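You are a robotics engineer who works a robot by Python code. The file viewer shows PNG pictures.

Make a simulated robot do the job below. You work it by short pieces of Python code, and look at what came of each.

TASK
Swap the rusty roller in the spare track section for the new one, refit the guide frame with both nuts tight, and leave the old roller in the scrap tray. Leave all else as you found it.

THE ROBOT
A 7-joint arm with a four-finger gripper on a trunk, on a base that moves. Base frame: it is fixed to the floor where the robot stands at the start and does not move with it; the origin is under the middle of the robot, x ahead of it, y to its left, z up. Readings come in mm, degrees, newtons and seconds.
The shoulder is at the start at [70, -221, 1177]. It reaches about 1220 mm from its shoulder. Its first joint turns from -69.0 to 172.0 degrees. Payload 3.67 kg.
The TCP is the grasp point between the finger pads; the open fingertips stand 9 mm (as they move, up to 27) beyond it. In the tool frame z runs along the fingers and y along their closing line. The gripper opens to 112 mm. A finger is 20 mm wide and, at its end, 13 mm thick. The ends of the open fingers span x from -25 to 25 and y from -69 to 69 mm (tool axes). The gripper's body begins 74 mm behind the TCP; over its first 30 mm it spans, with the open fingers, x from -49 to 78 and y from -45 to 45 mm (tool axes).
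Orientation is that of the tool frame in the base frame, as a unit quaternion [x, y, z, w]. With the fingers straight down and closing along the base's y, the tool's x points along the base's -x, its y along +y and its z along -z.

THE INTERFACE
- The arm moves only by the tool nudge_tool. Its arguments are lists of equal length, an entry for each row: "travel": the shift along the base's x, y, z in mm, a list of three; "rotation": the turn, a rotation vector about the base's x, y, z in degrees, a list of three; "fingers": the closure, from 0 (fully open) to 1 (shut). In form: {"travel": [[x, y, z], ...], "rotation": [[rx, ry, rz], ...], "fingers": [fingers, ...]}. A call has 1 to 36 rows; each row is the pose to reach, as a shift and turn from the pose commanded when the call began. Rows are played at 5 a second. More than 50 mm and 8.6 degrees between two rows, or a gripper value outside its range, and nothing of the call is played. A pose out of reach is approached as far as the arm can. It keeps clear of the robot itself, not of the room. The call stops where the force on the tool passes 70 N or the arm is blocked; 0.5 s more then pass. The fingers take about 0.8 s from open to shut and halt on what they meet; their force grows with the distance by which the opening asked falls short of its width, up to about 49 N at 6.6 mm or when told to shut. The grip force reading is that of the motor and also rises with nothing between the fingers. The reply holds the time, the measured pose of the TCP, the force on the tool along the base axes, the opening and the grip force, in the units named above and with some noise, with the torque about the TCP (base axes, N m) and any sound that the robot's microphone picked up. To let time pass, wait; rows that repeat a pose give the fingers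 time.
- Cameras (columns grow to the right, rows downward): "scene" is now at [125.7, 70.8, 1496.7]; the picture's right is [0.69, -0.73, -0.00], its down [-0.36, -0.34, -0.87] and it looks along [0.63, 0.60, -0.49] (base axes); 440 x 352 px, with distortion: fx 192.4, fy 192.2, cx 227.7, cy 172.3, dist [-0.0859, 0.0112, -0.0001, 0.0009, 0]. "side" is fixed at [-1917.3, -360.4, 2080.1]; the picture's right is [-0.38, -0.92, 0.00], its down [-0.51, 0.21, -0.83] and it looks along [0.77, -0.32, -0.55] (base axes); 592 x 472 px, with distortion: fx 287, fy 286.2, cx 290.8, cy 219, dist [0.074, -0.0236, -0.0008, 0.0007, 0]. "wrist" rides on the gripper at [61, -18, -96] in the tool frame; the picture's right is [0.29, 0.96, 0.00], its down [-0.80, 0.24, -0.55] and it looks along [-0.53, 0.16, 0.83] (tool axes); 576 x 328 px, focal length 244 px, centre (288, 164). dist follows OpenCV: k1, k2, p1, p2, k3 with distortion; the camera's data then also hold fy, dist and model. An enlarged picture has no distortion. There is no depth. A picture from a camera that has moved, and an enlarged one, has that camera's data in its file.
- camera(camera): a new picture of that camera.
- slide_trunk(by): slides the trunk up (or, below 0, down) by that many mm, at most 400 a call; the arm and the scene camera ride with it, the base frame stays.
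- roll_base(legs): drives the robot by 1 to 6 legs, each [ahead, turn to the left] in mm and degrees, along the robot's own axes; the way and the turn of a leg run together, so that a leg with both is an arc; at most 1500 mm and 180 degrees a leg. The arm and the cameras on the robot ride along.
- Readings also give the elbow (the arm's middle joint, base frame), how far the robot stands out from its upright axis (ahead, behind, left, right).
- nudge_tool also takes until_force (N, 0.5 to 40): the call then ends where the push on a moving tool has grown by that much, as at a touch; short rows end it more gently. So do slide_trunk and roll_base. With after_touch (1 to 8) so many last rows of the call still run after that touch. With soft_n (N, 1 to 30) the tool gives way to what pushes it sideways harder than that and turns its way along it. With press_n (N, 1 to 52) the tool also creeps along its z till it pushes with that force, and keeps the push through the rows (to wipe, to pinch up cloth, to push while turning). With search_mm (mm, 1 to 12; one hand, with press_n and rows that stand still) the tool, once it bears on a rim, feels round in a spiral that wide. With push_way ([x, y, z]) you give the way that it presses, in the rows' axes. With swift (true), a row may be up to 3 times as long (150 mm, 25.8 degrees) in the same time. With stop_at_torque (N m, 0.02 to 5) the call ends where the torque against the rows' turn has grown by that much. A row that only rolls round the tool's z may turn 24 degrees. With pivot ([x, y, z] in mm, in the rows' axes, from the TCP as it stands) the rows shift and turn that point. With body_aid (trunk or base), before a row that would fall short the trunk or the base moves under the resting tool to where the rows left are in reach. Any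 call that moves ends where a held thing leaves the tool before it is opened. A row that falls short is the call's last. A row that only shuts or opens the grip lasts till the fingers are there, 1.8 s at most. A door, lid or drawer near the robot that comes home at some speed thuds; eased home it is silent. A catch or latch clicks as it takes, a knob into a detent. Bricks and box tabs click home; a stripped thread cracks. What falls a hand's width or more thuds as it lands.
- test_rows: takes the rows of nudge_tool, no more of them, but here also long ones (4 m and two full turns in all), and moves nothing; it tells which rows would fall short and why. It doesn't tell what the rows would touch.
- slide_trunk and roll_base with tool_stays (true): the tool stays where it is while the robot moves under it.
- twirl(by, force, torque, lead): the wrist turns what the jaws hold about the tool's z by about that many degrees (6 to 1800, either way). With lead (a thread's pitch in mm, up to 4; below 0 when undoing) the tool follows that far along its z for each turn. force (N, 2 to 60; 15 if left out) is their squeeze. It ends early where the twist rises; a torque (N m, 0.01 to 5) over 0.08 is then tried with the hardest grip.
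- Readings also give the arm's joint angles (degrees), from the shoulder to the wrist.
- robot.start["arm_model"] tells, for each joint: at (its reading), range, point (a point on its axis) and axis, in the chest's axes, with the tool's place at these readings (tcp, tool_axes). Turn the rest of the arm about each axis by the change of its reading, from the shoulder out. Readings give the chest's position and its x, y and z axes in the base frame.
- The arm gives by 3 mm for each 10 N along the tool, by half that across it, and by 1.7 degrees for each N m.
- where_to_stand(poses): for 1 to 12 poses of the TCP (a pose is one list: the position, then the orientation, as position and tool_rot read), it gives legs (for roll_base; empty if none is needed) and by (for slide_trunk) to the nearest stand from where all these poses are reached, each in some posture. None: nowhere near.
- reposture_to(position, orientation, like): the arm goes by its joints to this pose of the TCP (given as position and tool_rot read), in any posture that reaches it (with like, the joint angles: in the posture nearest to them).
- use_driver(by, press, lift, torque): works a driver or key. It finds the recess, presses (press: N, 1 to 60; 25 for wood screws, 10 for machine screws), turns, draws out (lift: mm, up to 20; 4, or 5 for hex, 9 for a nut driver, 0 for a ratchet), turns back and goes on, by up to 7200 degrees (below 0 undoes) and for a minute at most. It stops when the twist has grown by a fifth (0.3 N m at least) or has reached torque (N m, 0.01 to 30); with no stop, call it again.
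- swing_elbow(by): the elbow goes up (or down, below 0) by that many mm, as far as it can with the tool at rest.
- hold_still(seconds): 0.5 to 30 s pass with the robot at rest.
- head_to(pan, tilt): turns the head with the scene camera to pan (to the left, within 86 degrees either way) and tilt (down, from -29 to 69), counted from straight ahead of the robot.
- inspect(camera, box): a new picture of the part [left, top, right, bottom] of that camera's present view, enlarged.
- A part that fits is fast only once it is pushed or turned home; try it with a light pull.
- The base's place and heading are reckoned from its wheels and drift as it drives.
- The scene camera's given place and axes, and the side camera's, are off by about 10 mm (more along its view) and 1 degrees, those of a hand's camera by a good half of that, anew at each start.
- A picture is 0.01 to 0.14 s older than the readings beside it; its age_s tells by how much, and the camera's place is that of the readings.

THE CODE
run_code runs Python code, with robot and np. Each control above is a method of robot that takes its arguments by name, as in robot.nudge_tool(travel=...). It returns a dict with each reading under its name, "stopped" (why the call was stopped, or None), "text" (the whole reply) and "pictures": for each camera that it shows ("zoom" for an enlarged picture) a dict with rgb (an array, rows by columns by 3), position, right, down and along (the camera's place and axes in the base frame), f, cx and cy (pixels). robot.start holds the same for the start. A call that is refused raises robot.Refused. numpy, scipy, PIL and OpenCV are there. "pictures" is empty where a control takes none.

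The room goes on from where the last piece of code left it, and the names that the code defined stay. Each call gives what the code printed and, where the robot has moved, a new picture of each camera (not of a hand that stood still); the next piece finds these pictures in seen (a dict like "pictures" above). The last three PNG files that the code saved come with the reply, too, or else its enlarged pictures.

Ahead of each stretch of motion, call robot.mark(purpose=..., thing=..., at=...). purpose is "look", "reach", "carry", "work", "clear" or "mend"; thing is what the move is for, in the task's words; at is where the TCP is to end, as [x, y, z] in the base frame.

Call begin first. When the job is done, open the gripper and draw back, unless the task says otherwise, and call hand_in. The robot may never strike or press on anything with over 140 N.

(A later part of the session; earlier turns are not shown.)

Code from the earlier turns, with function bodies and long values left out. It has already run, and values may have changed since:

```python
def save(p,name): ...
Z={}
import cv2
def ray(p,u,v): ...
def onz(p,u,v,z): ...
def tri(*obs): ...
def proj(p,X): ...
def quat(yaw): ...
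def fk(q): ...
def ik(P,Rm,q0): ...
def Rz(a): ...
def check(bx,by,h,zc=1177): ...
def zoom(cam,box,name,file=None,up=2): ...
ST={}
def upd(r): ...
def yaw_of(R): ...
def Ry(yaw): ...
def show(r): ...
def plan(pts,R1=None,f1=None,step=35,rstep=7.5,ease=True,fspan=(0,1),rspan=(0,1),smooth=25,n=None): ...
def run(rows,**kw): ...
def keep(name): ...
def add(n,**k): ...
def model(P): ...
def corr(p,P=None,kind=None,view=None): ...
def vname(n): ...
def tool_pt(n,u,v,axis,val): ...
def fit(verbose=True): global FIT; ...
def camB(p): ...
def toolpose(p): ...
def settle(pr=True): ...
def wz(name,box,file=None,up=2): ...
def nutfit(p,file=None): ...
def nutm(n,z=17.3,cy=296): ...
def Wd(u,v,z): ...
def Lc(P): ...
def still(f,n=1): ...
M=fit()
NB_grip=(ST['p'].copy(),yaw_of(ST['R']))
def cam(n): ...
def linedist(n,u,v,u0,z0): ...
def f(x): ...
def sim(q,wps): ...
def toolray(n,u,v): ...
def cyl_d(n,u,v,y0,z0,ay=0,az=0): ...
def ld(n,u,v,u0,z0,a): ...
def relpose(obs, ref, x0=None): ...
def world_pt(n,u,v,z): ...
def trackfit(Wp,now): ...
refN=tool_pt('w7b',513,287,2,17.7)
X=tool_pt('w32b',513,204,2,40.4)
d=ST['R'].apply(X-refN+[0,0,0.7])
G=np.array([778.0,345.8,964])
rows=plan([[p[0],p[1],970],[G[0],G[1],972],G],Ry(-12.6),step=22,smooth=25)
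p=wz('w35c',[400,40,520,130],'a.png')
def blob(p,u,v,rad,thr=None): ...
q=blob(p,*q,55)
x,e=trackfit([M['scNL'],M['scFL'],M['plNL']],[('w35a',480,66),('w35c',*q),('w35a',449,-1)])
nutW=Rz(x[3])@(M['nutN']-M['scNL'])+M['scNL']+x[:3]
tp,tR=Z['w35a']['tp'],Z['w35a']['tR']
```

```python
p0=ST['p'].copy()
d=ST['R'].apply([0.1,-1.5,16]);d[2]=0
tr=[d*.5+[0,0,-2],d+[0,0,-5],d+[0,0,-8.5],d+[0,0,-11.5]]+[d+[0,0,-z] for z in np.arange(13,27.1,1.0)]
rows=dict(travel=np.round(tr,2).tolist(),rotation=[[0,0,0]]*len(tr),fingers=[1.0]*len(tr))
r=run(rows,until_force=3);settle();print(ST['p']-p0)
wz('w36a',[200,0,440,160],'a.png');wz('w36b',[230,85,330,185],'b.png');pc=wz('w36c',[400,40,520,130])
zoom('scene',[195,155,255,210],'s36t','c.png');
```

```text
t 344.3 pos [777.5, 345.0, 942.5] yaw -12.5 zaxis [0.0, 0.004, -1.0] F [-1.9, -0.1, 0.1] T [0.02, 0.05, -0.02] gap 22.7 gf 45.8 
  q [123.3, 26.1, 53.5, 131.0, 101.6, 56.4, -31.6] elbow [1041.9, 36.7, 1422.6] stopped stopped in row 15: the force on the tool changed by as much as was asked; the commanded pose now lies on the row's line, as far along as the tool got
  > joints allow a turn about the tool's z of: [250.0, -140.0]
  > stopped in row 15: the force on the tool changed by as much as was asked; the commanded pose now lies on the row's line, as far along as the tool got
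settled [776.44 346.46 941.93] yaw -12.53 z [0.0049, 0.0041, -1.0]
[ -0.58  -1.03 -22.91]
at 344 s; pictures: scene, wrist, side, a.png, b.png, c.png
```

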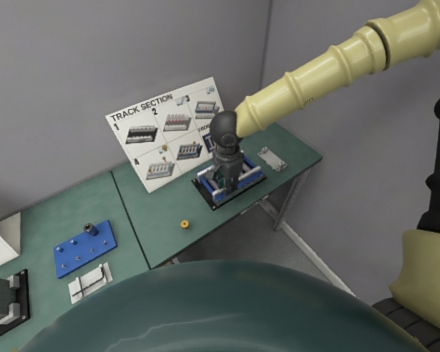

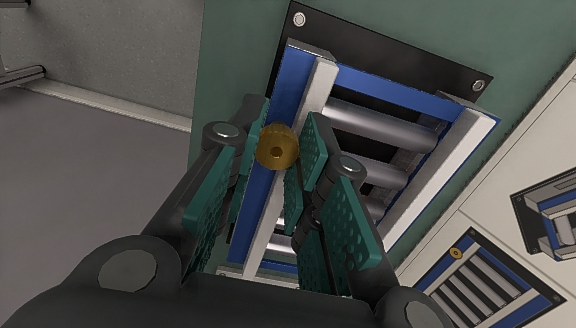

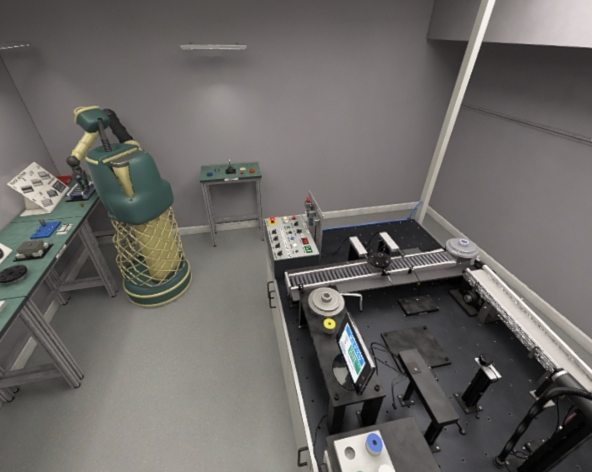

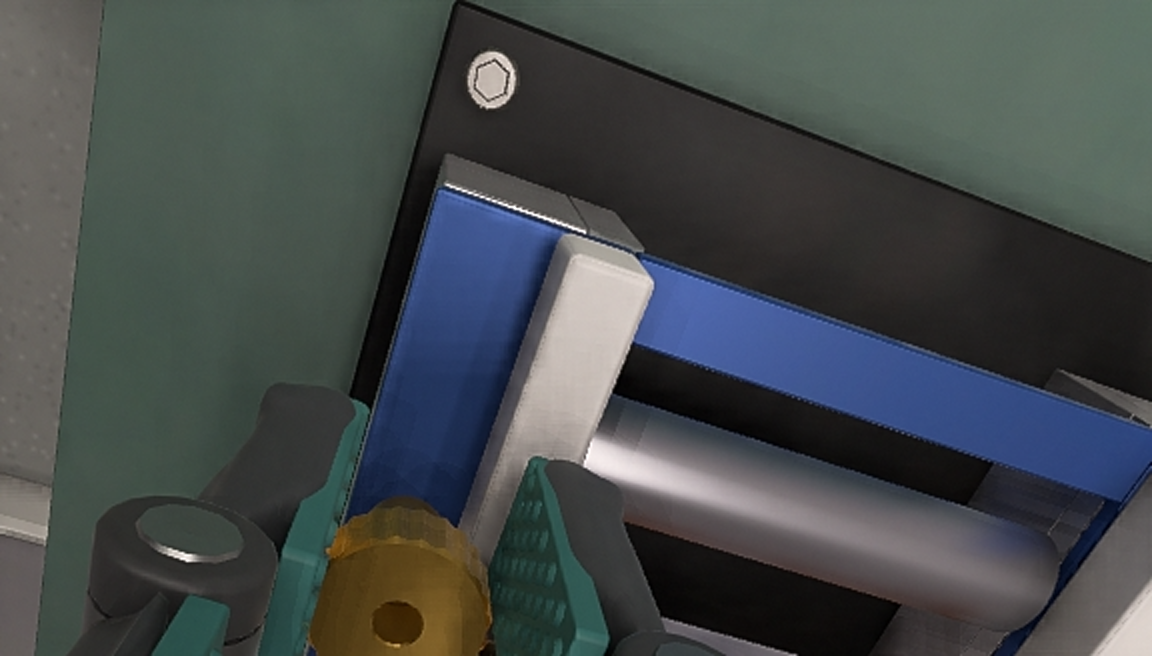

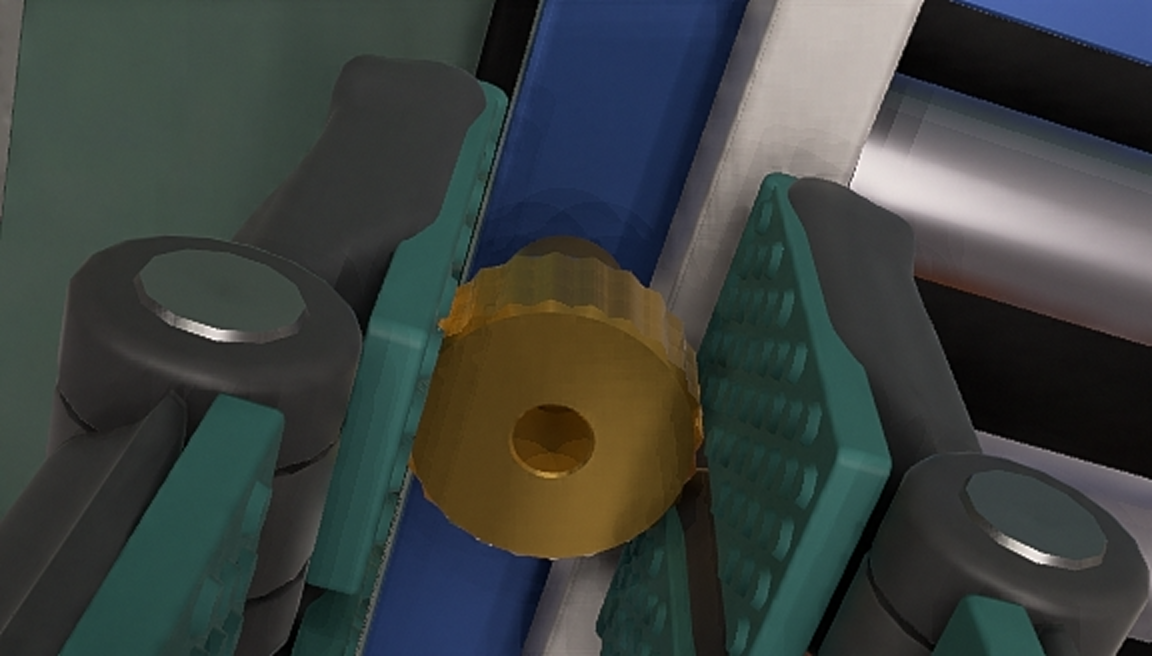

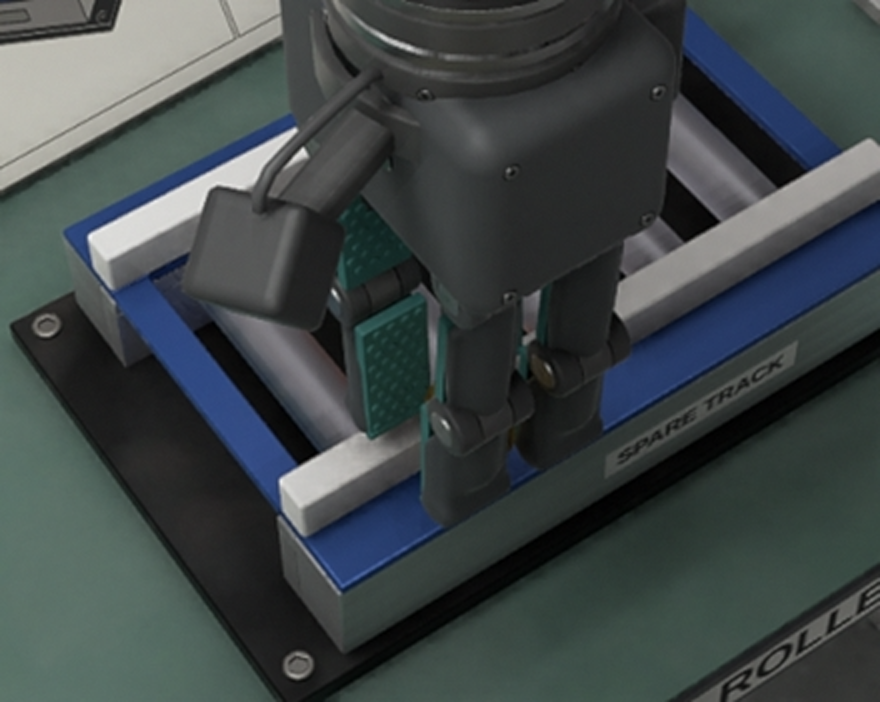

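```python
robot.mark(purpose='work',thing='near nut',at=[777.5,345.8,937.5])
r=robot.twirl(by=1800,force=20,torque=1.0,lead=1.0);upd(r);show(r);settle();print(Lc(r['elbow']))
wz('w37b',[200,90,380,230],'a.png');nutm('w37b')
zoom('scene',[195,155,255,210],'s37t','c.png');
```

```text
t 407.8 pos [777.7, 345.2, 937.5] yaw 116.4 zaxis [-0.002, 0.004, -1.0] F [0.0, 1.2, 0.3] T [0.02, 0.0, 0.02] gap 34.7 gf 0.0 
  q [145.4, 0.0, 28.7, 130.9, 137.2, 23.6, 172.2] elbow [823.5, 131.5, 1587.6] stopped None
  > mean force: [-0.17, -0.36, -0.51]
  > fingers rolled: 1310.0
  > strokes: 8
settled [774.85 347.35 937.57] yaw 116.36 z [0.0013, 0.0049, -1.0]
[  37.64 -264.92 1587.6 ]
w37b [-0.88 -0.05 12.4 ] 0.07135929617657853
at 408 s; pictures: scene, wrist, side, a.png, c.png
```

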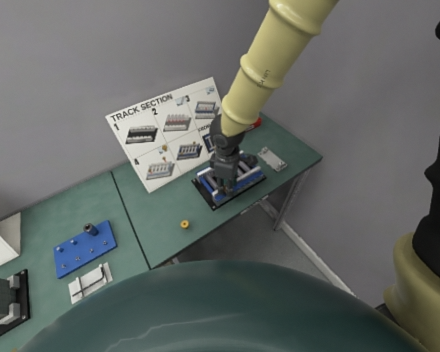

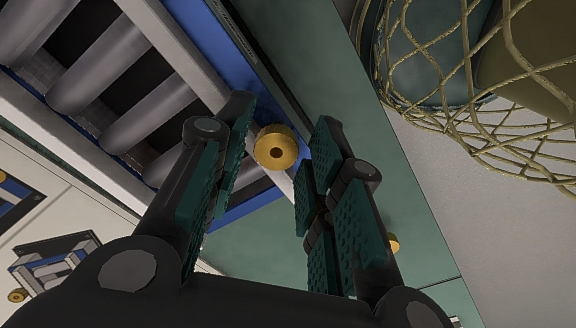

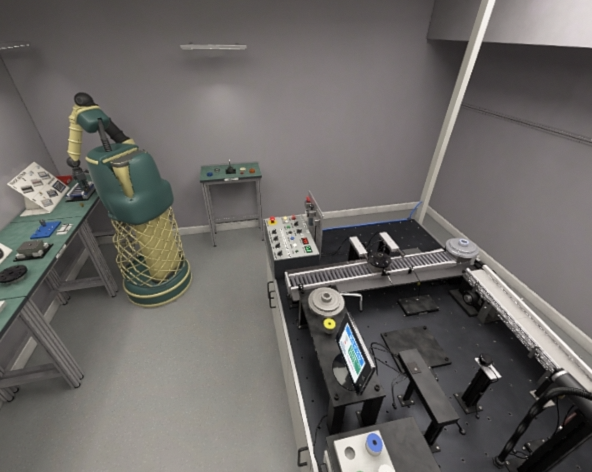

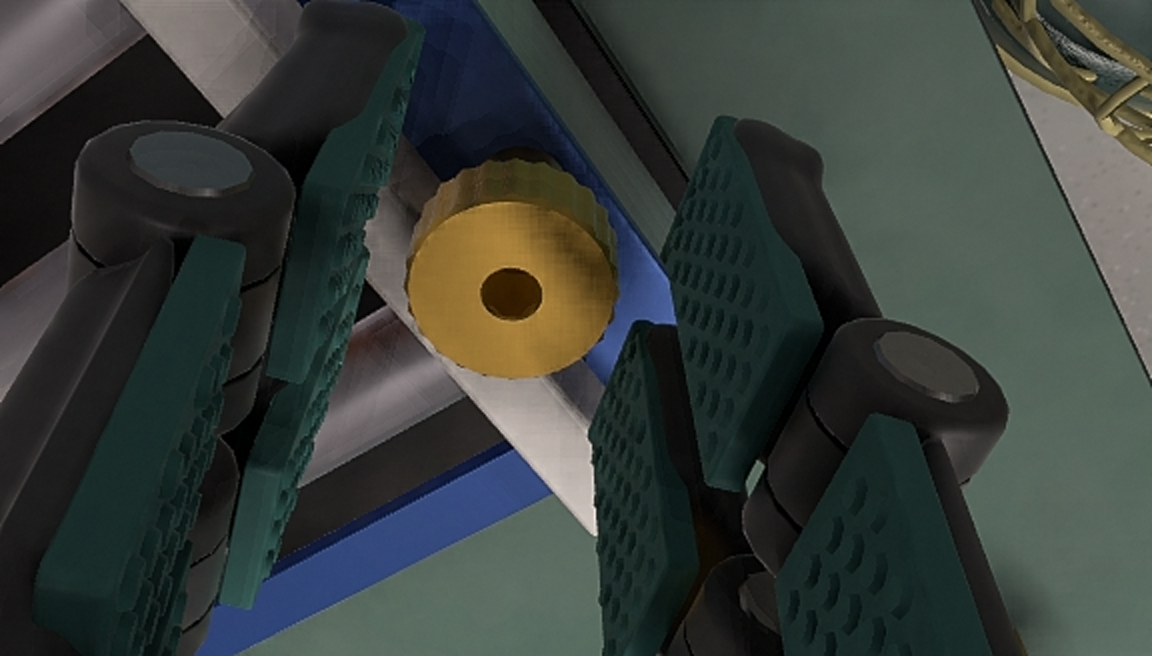

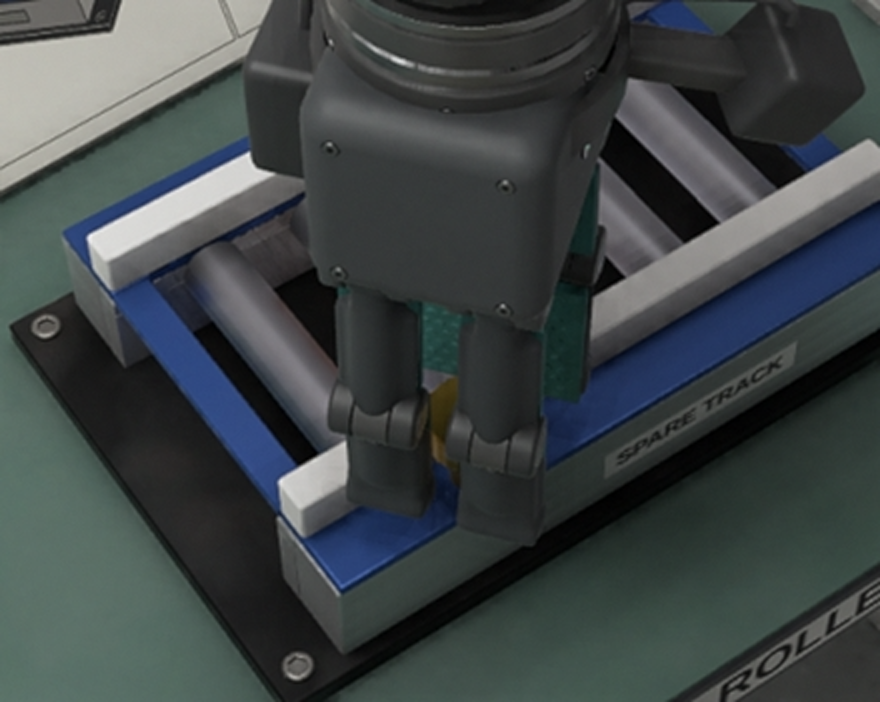

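```python
r=robot.twirl(by=900,force=20,torque=1.0,lead=1.0);upd(r);show(r);settle();print(Lc(r['elbow']))
wz('w38b',[200,90,380,230],'a.png');nutm('w38b')
zoom('scene',[195,155,255,210],'s38t','c.png');
```

```text
t 436.7 pos [777.3, 345.5, 937.9] yaw 148.0 zaxis [-0.005, -0.003, -1.0] F [-0.1, 0.6, 1.1] T [-0.01, -0.02, 0.0] gap 34.4 gf 0.0 
  q [141.3, 6.8, 33.4, 130.7, 124.0, 30.4, 151.9] elbow [883.5, 105.3, 1564.7] stopped it turns too hard, or the strokes slip, at about 0.37 N m
  > mean force: [0.01, -0.36, -0.11]
  > fingers rolled: 140.0
  > strokes: 4
  > stopped: it turns too hard, or the strokes slip, at about 0.37 N m
settled [775.75 345.38 938.44] yaw 147.99 z [-0.003, -0.0027, -1.0]
[ 101.89 -277.46 1564.7 ]
w38b [ 2.59 -0.88 13.36] 1.7748469658212047
at 437 s; pictures: scene, wrist, side, a.png, c.png
```

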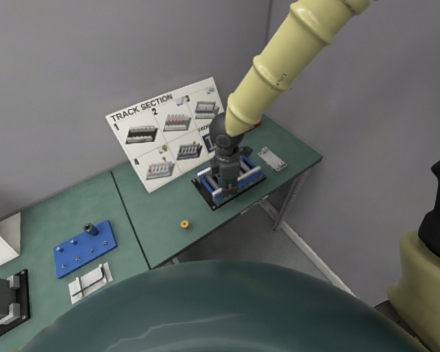

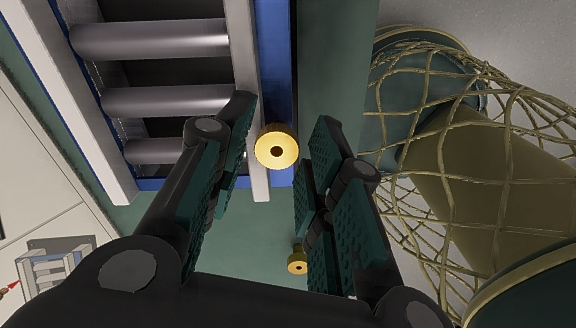

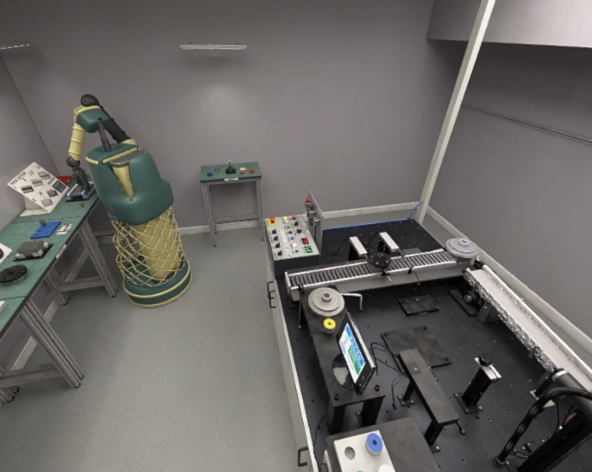

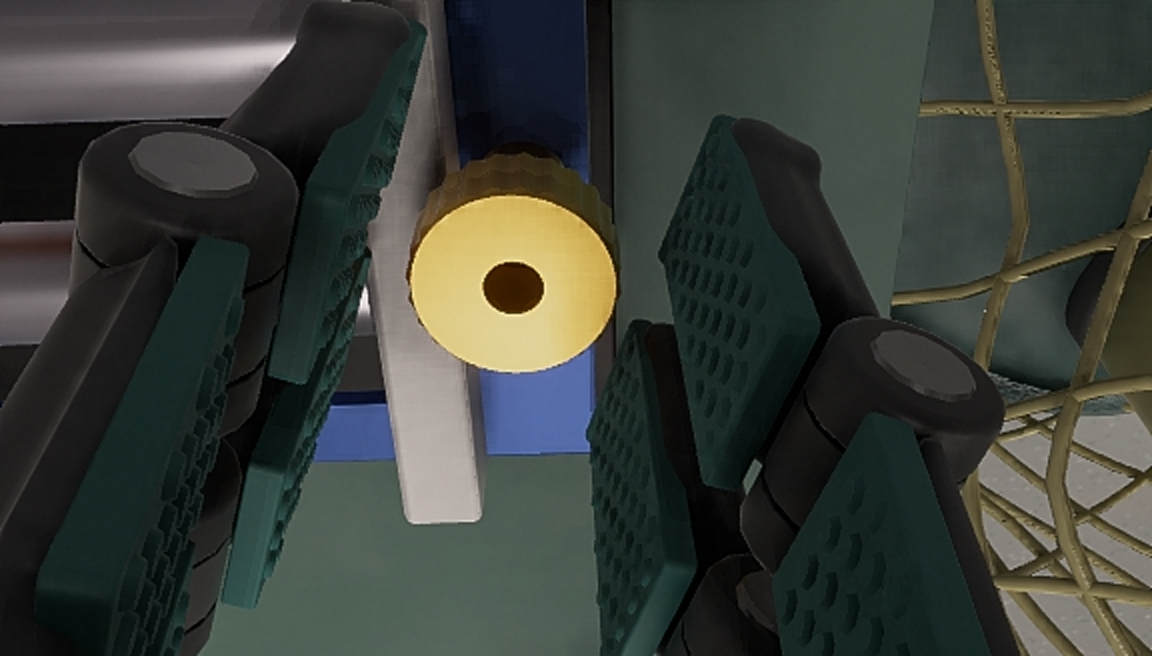

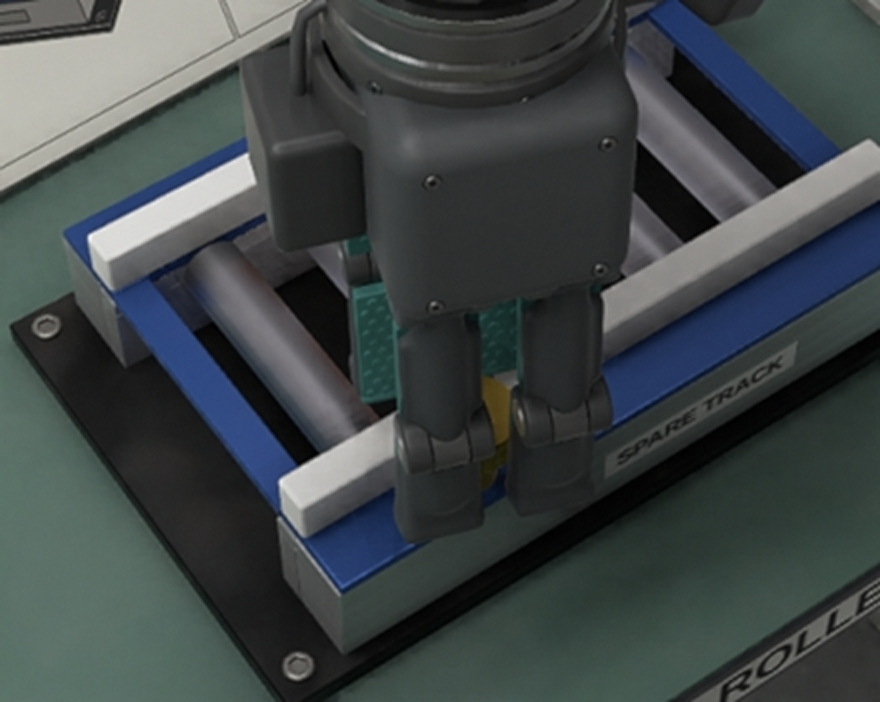

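```python
wz('w38z',[245,115,305,180],'a.png',up=2)
r=run(still(1.0));settle()
wz('w39z',[245,115,305,180],'b.png',up=2)
n=8
rows=dict(travel=[[0,0,0]]*n,rotation=[[0,0,-1.5*(i+1)] for i in range(n)],fingers=[1.0]*n)
r=run(rows,stop_at_torque=0.6);settle()
wz('w40z',[245,115,305,180],'c.png',up=2);
```

```text
t 437.3 pos [777.4, 345.4, 937.9] yaw 147.8 zaxis [-0.005, -0.003, -1.0] F [0.2, -0.1, 0.3] T [0.04, 0.03, -0.06] gap 23.6 gf 48.7 
  q [141.3, 6.8, 33.4, 130.7, 124.1, 30.4, 152.0] elbow [884.1, 108.8, 1565.9] stopped None
  > mean force: [-0.49, -0.06, 0.09]
  > joints allow a turn about the tool's z of: [50.0, -340.0]
settled [775.83 345.28 938.37] yaw 147.88 z [-0.0035, -0.0028, -1.0]
t 440.1 pos [777.5, 345.4, 937.9] yaw 136.4 zaxis [-0.004, -0.0, -1.0] F [3.4, 0.7, -0.1] T [0.04, -0.01, 0.31] gap 23.6 gf 48.6 
  q [143.7, 2.9, 30.6, 130.7, 131.4, 26.4, 157.2] elbow [848.5, 120.5, 1580.6] stopped None
  > joints allow a turn about the tool's z of: [40.0, -350.0]
settled [776.85 346.18 937.77] yaw 136.44 z [-0.0035, -0.0012, -1.0]
at 440 s; pictures: scene, wrist, side, a.png, b.png, c.png
```

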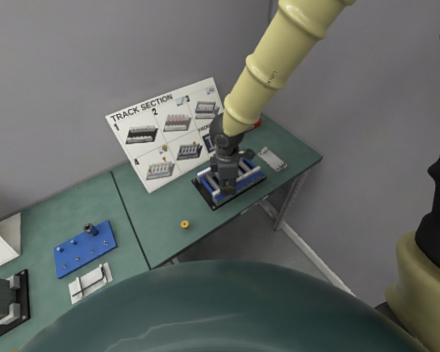

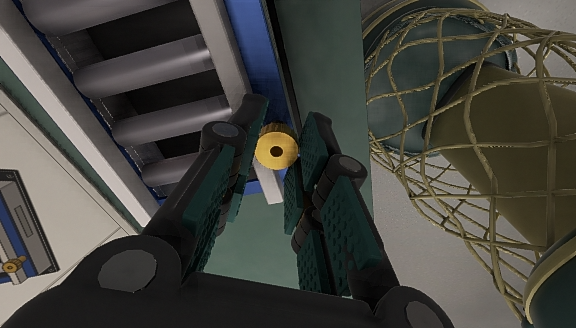

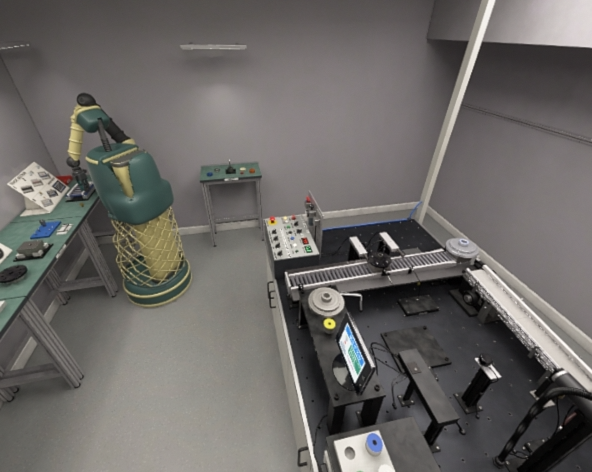

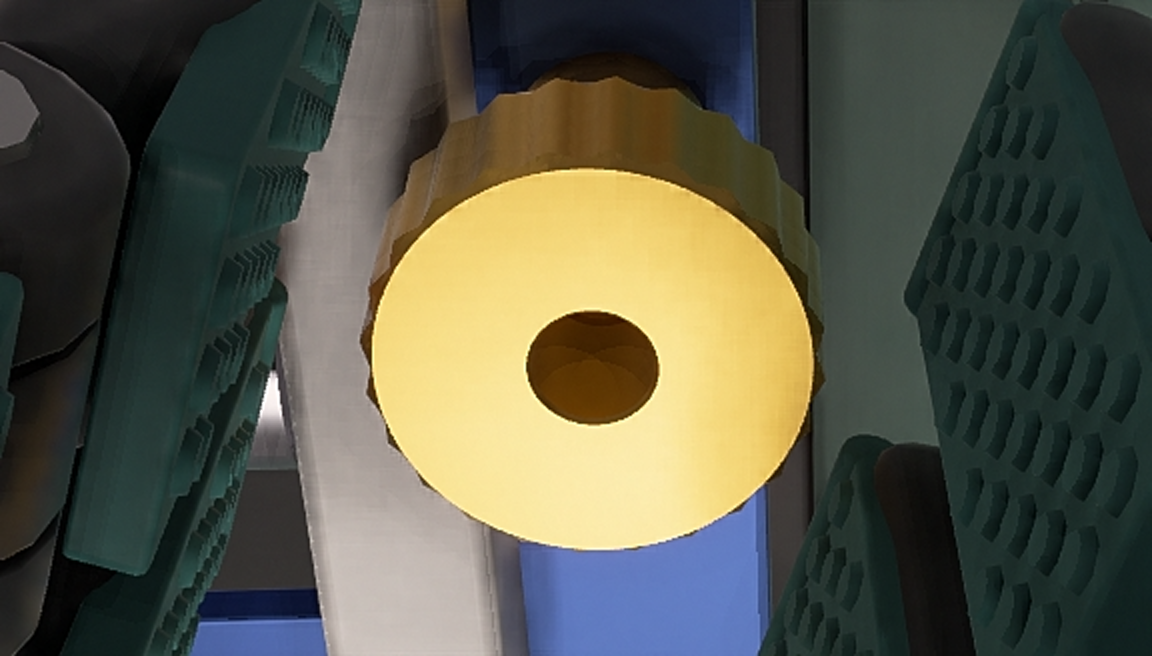

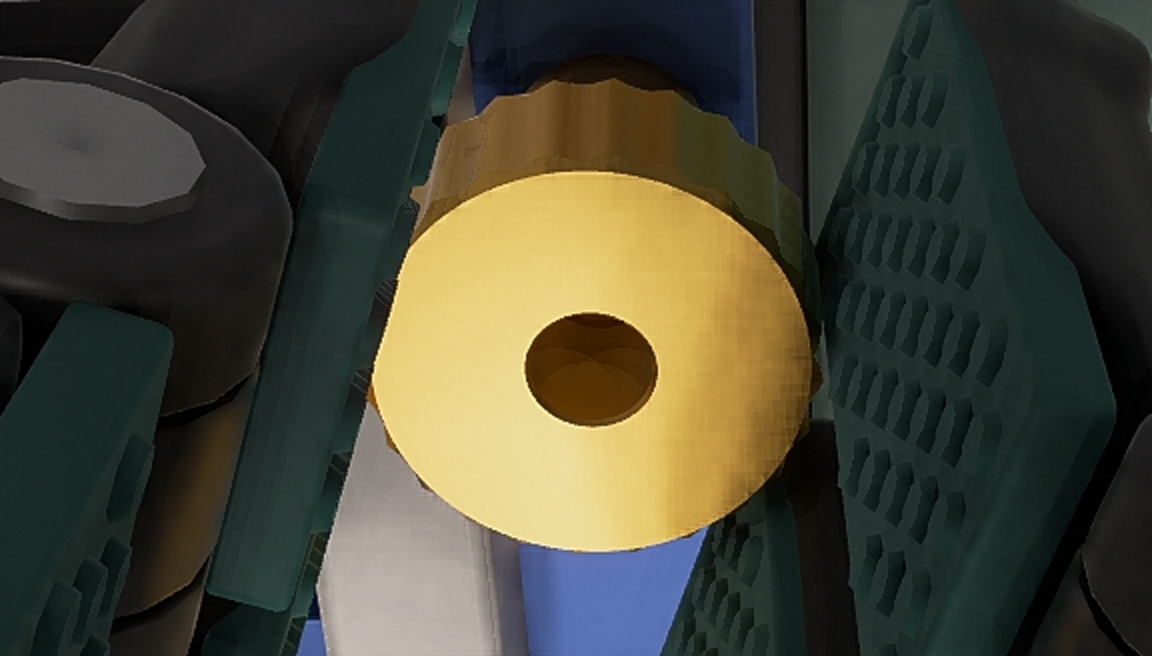

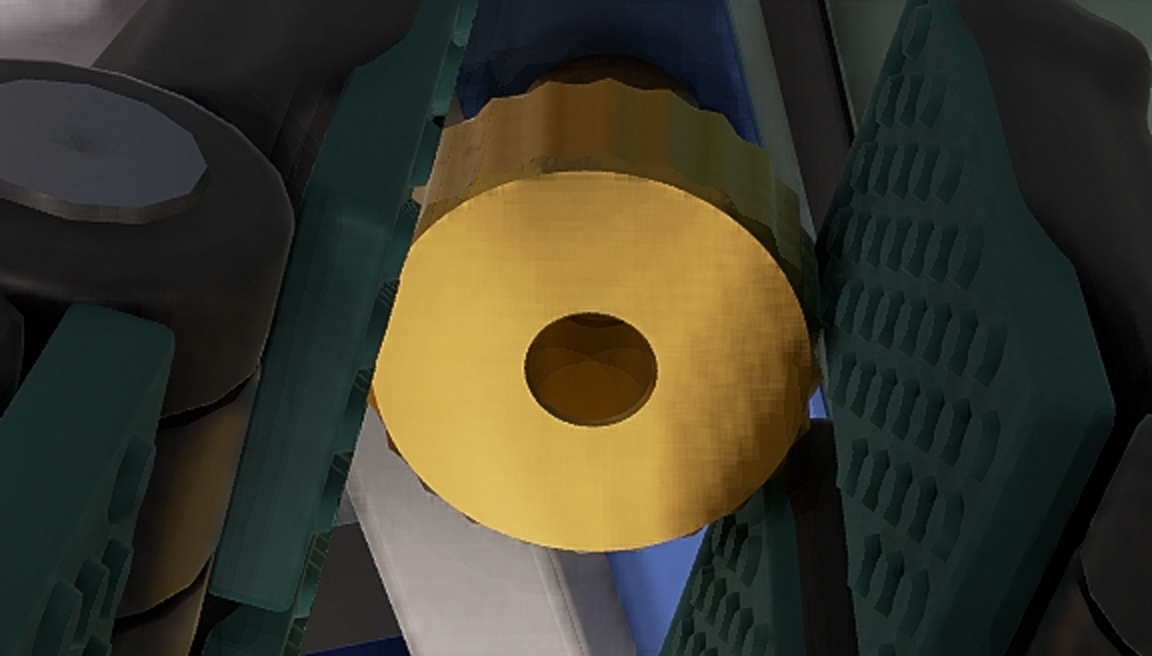

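```python
n=13
rows=dict(travel=[[0,0,0]]*(n+3),rotation=[[0,0,-2.0*(i+1)] for i in range(n)]+[[0,0,-2.0*n]]*3,fingers=[1.0]*(n+3))
r=run(rows,stop_at_torque=0.35);settle()
wz('w41z',[245,115,305,180],'c.png',up=2);print(r['text'])
```

```text
t 443.4 pos [777.9, 345.2, 937.9] yaw 110.4 zaxis [-0.004, -0.002, -1.0] F [1.8, -1.7, 0.1] T [0.01, 0.0, 0.16] gap 23.6 gf 48.8 
  q [146.9, -2.8, 27.0, 130.8, 145.6, 21.8, 170.5] elbow [796.6, 139.3, 1597.5] stopped None
  > mean force: [1.84, -1.94, 0.01]
  > joints allow a turn about the tool's z of: [10.0, -360.0]
settled [776.89 346.6  938.34] yaw 110.33 z [-0.0035, 0.0001, -1.0]
t: 443.4
position: [777.9, 345.2, 937.9]
tool_rot: [0.821, -0.571, -0.001, 0.002]
force: [1.8, -1.7, 0.1]
mean force: [1.84, -1.94, 0.01]
wrist_torque: [0.01, 0.0, 0.16]
finger_gap: 23.6
grasp_force: 48.8
joint angles: [146.9, -2.8, 27.0, 130.8, 145.6, 21.8, 170.5]
elbow: [796.6, 139.3, 1597.5]
joints allow a turn about the tool's z of: [10.0, -360.0]
trunk travel left (down, up): [-626.0, 214.0]
robot x, y, heading: [397.6, 1.9, 44.1]
stands out: [575.0, 280.0, 300.0, 300.0]
chest position: [400.5, 5.5, 1177.9]
chest axes: [[0.7197, 0.6943, -0.0002], [-0.6943, 0.7197, 0.0004], [0.0005, -0.0001, 1.0]]
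head pan, tilt: [-2.9, 50.0]
at 443 s; pictures: scene, wrist, side, c.png
```

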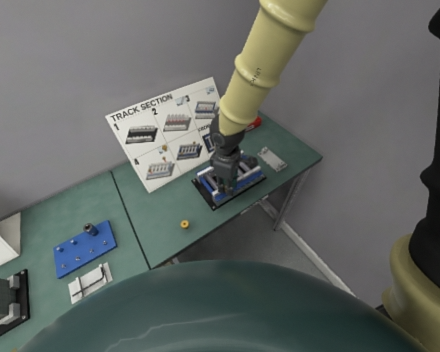

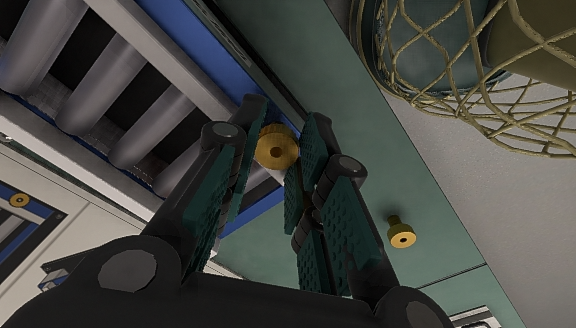

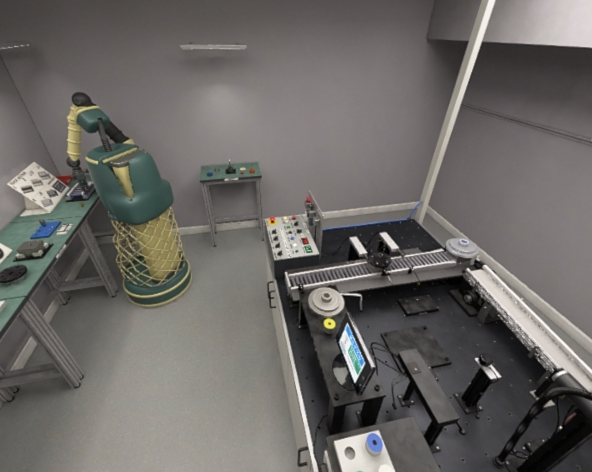

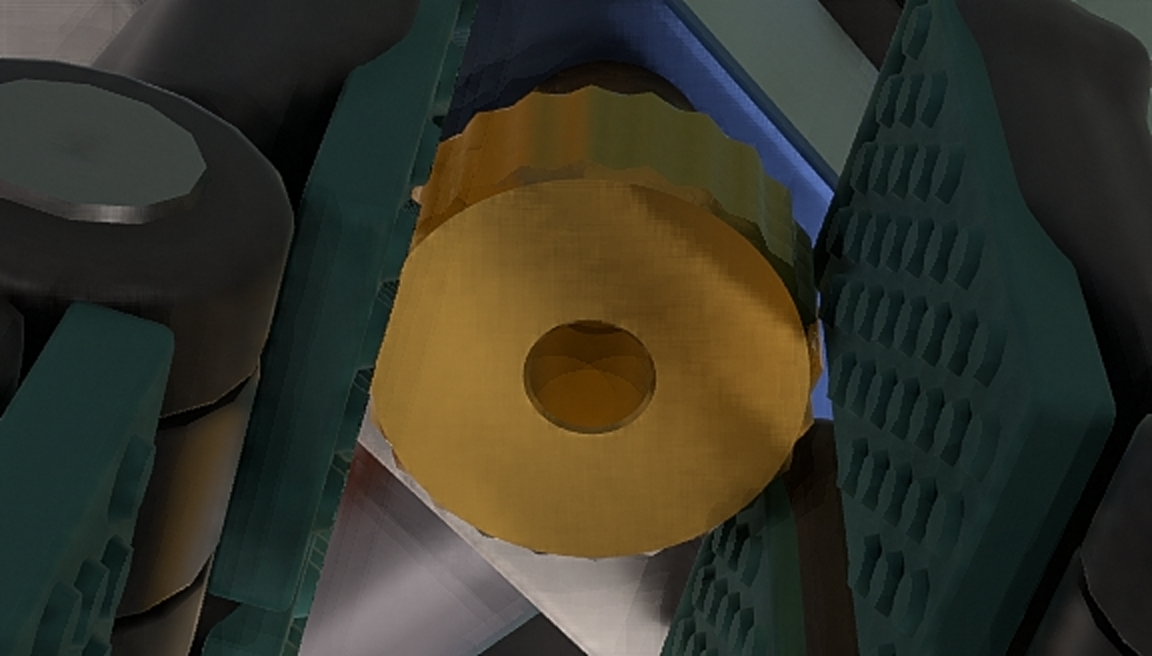

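```python
n=4
rows=dict(travel=[[0,0,0]]*n,rotation=[[0,0,-1.75*(i+1)] for i in range(n)],fingers=[1.0]*n)
r=run(rows,stop_at_torque=0.7);settle()
wz('w42z',[245,115,305,180],'c.png',up=2);
```

```text
t 444.8 pos [777.9, 345.2, 937.9] yaw 103.6 zaxis [-0.001, -0.002, -1.0] F [5.1, -0.8, 0.5] T [0.06, 0.04, 0.43] gap 23.6 gf 49.1 
  q [147.7, -4.3, 26.1, 130.8, 150.0, 20.8, 173.2] elbow [785.7, 144.6, 1598.9] stopped None
  > joints allow a turn about the tool's z of: [10.0, -360.0]
settled [777.42 346.4  937.43] yaw 103.66 z [-0.0025, 0.0009, -1.0]
at 445 s; pictures: scene, wrist, side, c.png
```

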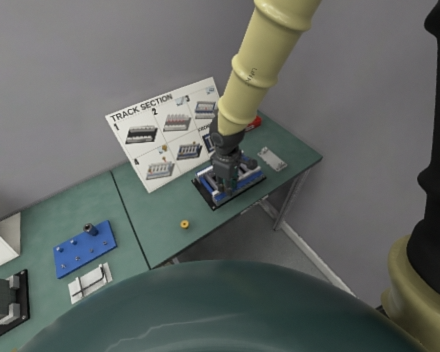

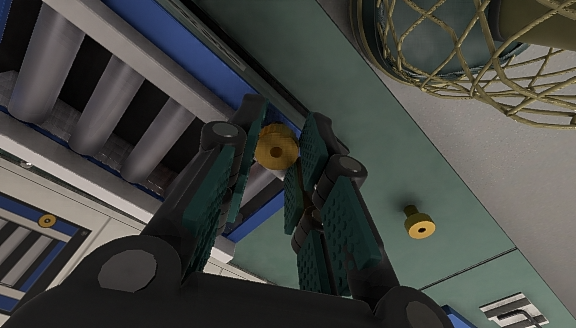

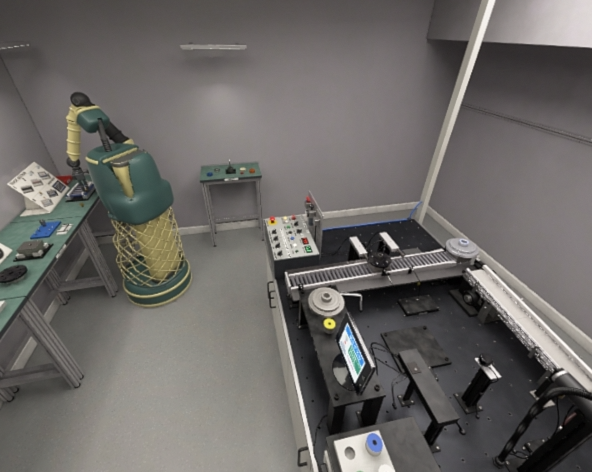

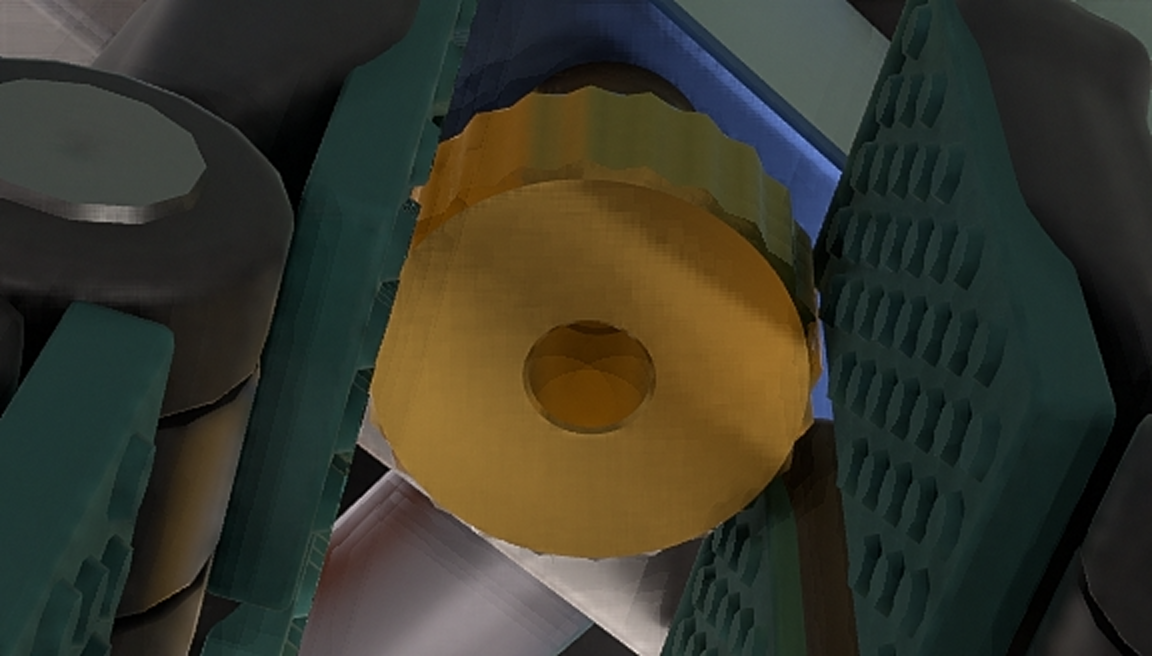

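```python
def roll_rows(deg,f,per,ease=False):
    n=int(np.ceil(abs(deg)/per));return dict(travel=[[0,0,0]]*n,rotation=[[0,0,round(deg*(i+1)/n,2)] for i in range(n)],fingers=[f]*n)
r=run(still(0.69))
r=run(roll_rows(80,0.69,16))
r=run(still(1.0));settle();y0=yaw_of(ST['R'])
wz('w43z',[245,115,305,180],'a.png',up=2)
r=run(roll_rows(-72,1.0,3),stop_at_torque=0.55);settle();print('turned',(yaw_of(ST['R'])-y0+180)%360-180)
wz('w44z',[245,115,305,180],'c.png',up=2);
```

```text
t 445.7 pos [776.7, 347.2, 937.8] yaw 103.4 zaxis [-0.001, -0.002, -1.0] F [0.3, -0.3, 0.2] T [0.01, -0.03, 0.01] gap 34.3 gf 0.1 
  q [147.6, -4.3, 26.2, 130.7, 150.1, 20.8, 173.2] elbow [783.8, 147.5, 1595.0] stopped None
  > mean force: [-0.09, -0.41, 0.02]
  > joints allow a turn about the tool's z of: [10.0, -360.0]
t 447.2 pos [778.1, 346.0, 938.9] yaw -177.0 zaxis [0.002, -0.002, -1.0] F [0.1, -0.3, -0.7] T [0.01, 0.02, -0.03] gap 34.3 gf 0.2 
  q [139.7, 9.1, 35.3, 130.7, 120.0, 33.2, 120.3] elbow [903.4, 98.9, 1553.2] stopped None
  > joints allow a turn about the tool's z of: [90.0, -300.0]
t 448.1 pos [778.4, 345.7, 938.8] yaw -177.0 zaxis [0.002, -0.004, -1.0] F [1.1, 0.2, -0.2] T [-0.01, 0.01, 0.0] gap 23.0 gf 49.0 
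  q [139.7, 9.1, 35.2, 130.7, 120.1, 33.2, 120.3] elbow [903.4, 98.9, 1553.2] stopped None
  > mean force: [-0.06, -0.22, 0.18]
  > joints allow a turn about the tool's z of: [90.0, -300.0]
settled [776.67 346.7  938.76] yaw -177.09 z [0.0016, -0.0024, -1.0]
t 451.1 pos [778.4, 345.7, 938.9] yaw 161.0 zaxis [0.004, -0.003, -1.0] F [-0.3, -0.9, -0.4] T [0.01, -0.04, -0.12] gap 23.0 gf 49.0 
  q [142.3, 5.2, 32.3, 130.8, 126.1, 29.0, 137.3] elbow [870.1, 110.7, 1572.0] stopped stopped in row 9: the torque grew by the amount asked; the commanded pose is now the measured one
  > joints allow a turn about the tool's z of: [70.0, -330.0]
  > stopped in row 9: the torque grew by the amount asked; the commanded pose is now the measured one
settled [776.17 345.68 937.42] yaw 160.97 z [0.0028, -0.0015, -1.0]
turned -21.939331379118016
at 451 s; pictures: scene, wrist, side, a.png, c.png
```

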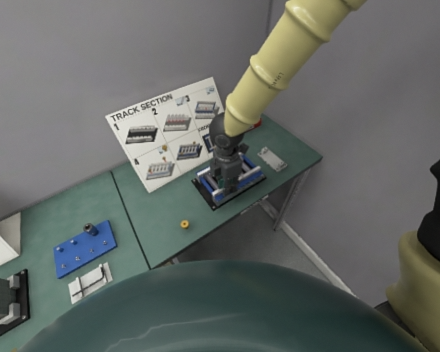

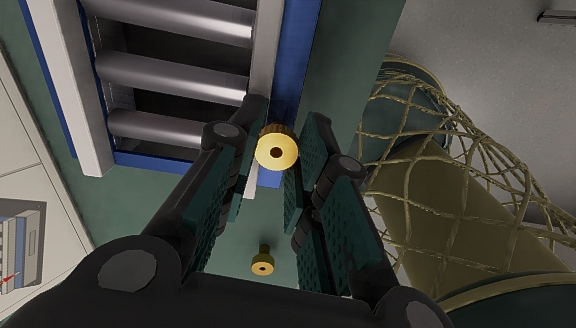

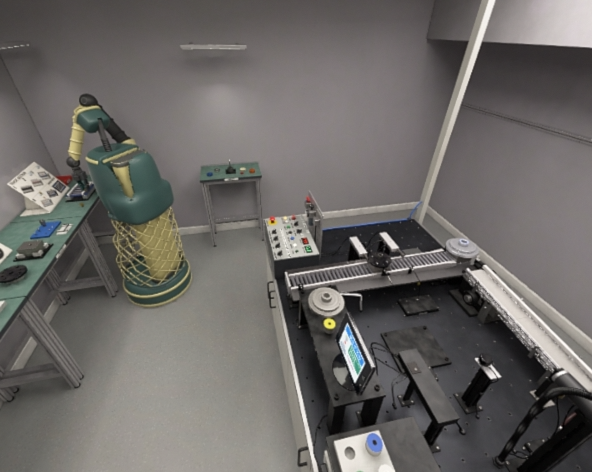

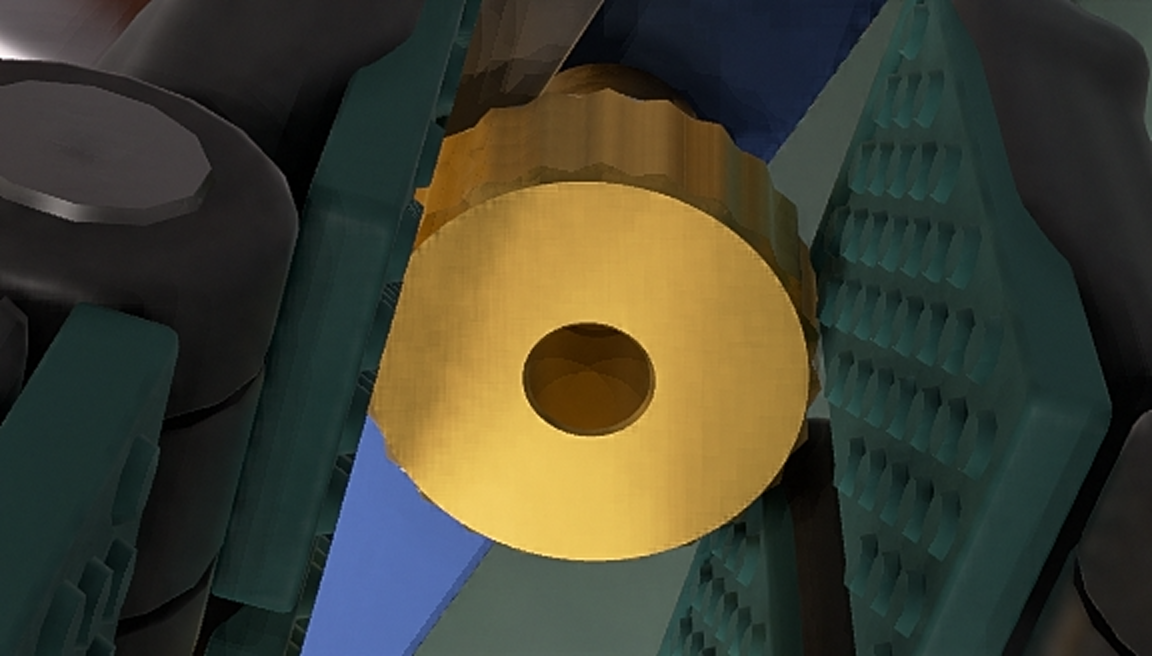

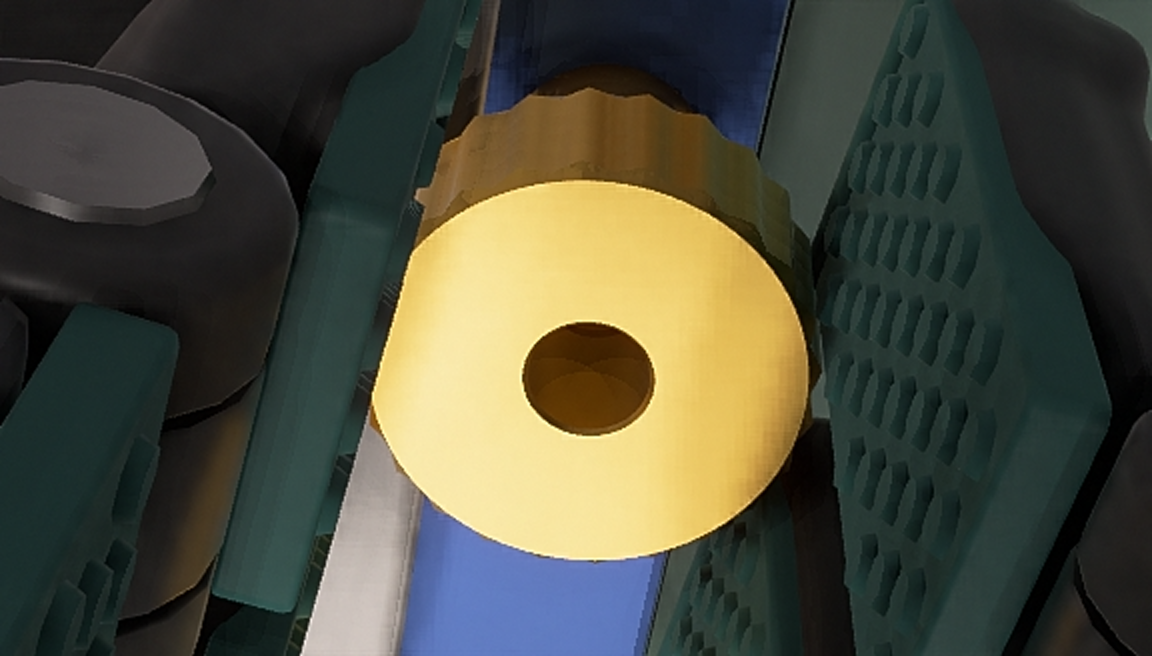

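```python
robot.mark(purpose='clear',thing='near nut',at=(ST['p']+[0,0,35]).tolist())
r=run(still(0.66));settle()
p=ST['p'];G=NB_grip[0]
robot.mark(purpose='reach',thing='far nut',at=G.tolist())
rows=plan([[p[0],p[1],972],[G[0],G[1],968],[G[0],G[1],918]],Ry(-70),step=26,rspan=(0.1,0.95),smooth=20)
print(len(rows['travel']),rows['rotation'][-1],robot.test_rows(**rows)['text'])
r=run(rows);settle();print(Lc(ST['p']))
wz('w45b',[200,90,380,230],'a.png')
zoom('scene',[190,145,272,213],'s45t','c.png');
```

```text
t 451.7 pos [778.5, 346.1, 938.7] yaw 161.1 zaxis [0.004, -0.003, -1.0] F [-0.6, 0.0, -0.8] T [0.01, -0.01, 0.0] gap 38.1 gf 0.0 
  q [142.3, 5.3, 32.3, 130.8, 126.1, 29.0, 137.2] elbow [867.9, 111.7, 1570.4] stopped None
  > mean force: [-0.36, -0.19, 0.21]
  > joints allow a turn about the tool's z of: [70.0, -330.0]
settled [776.54 345.76 937.33] yaw 161.13 z [0.0027, -0.0011, -1.0]
27 [-0.139, 0.15, 128.87] every row is in reach
t 457.4 pos [603.3, 373.7, 919.7] yaw -70.0 zaxis [0.004, -0.001, -1.0] F [0.3, 0.6, -0.6] T [-0.01, -0.01, -0.02] gap 38.1 gf 0.0 
  q [125.0, 3.3, 58.4, 131.4, 102.9, 47.5, 46.9] elbow [917.8, 201.3, 1463.3] stopped None
  > joints allow a turn about the tool's z of: [150.0, -220.0]
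settled [603.34 372.14 918.34] yaw -70.07 z [0.0033, -0.0022, -1.0]
[-229.55  -77.87  918.34]
at 457 s; pictures: scene, wrist, side, a.png, c.png
```

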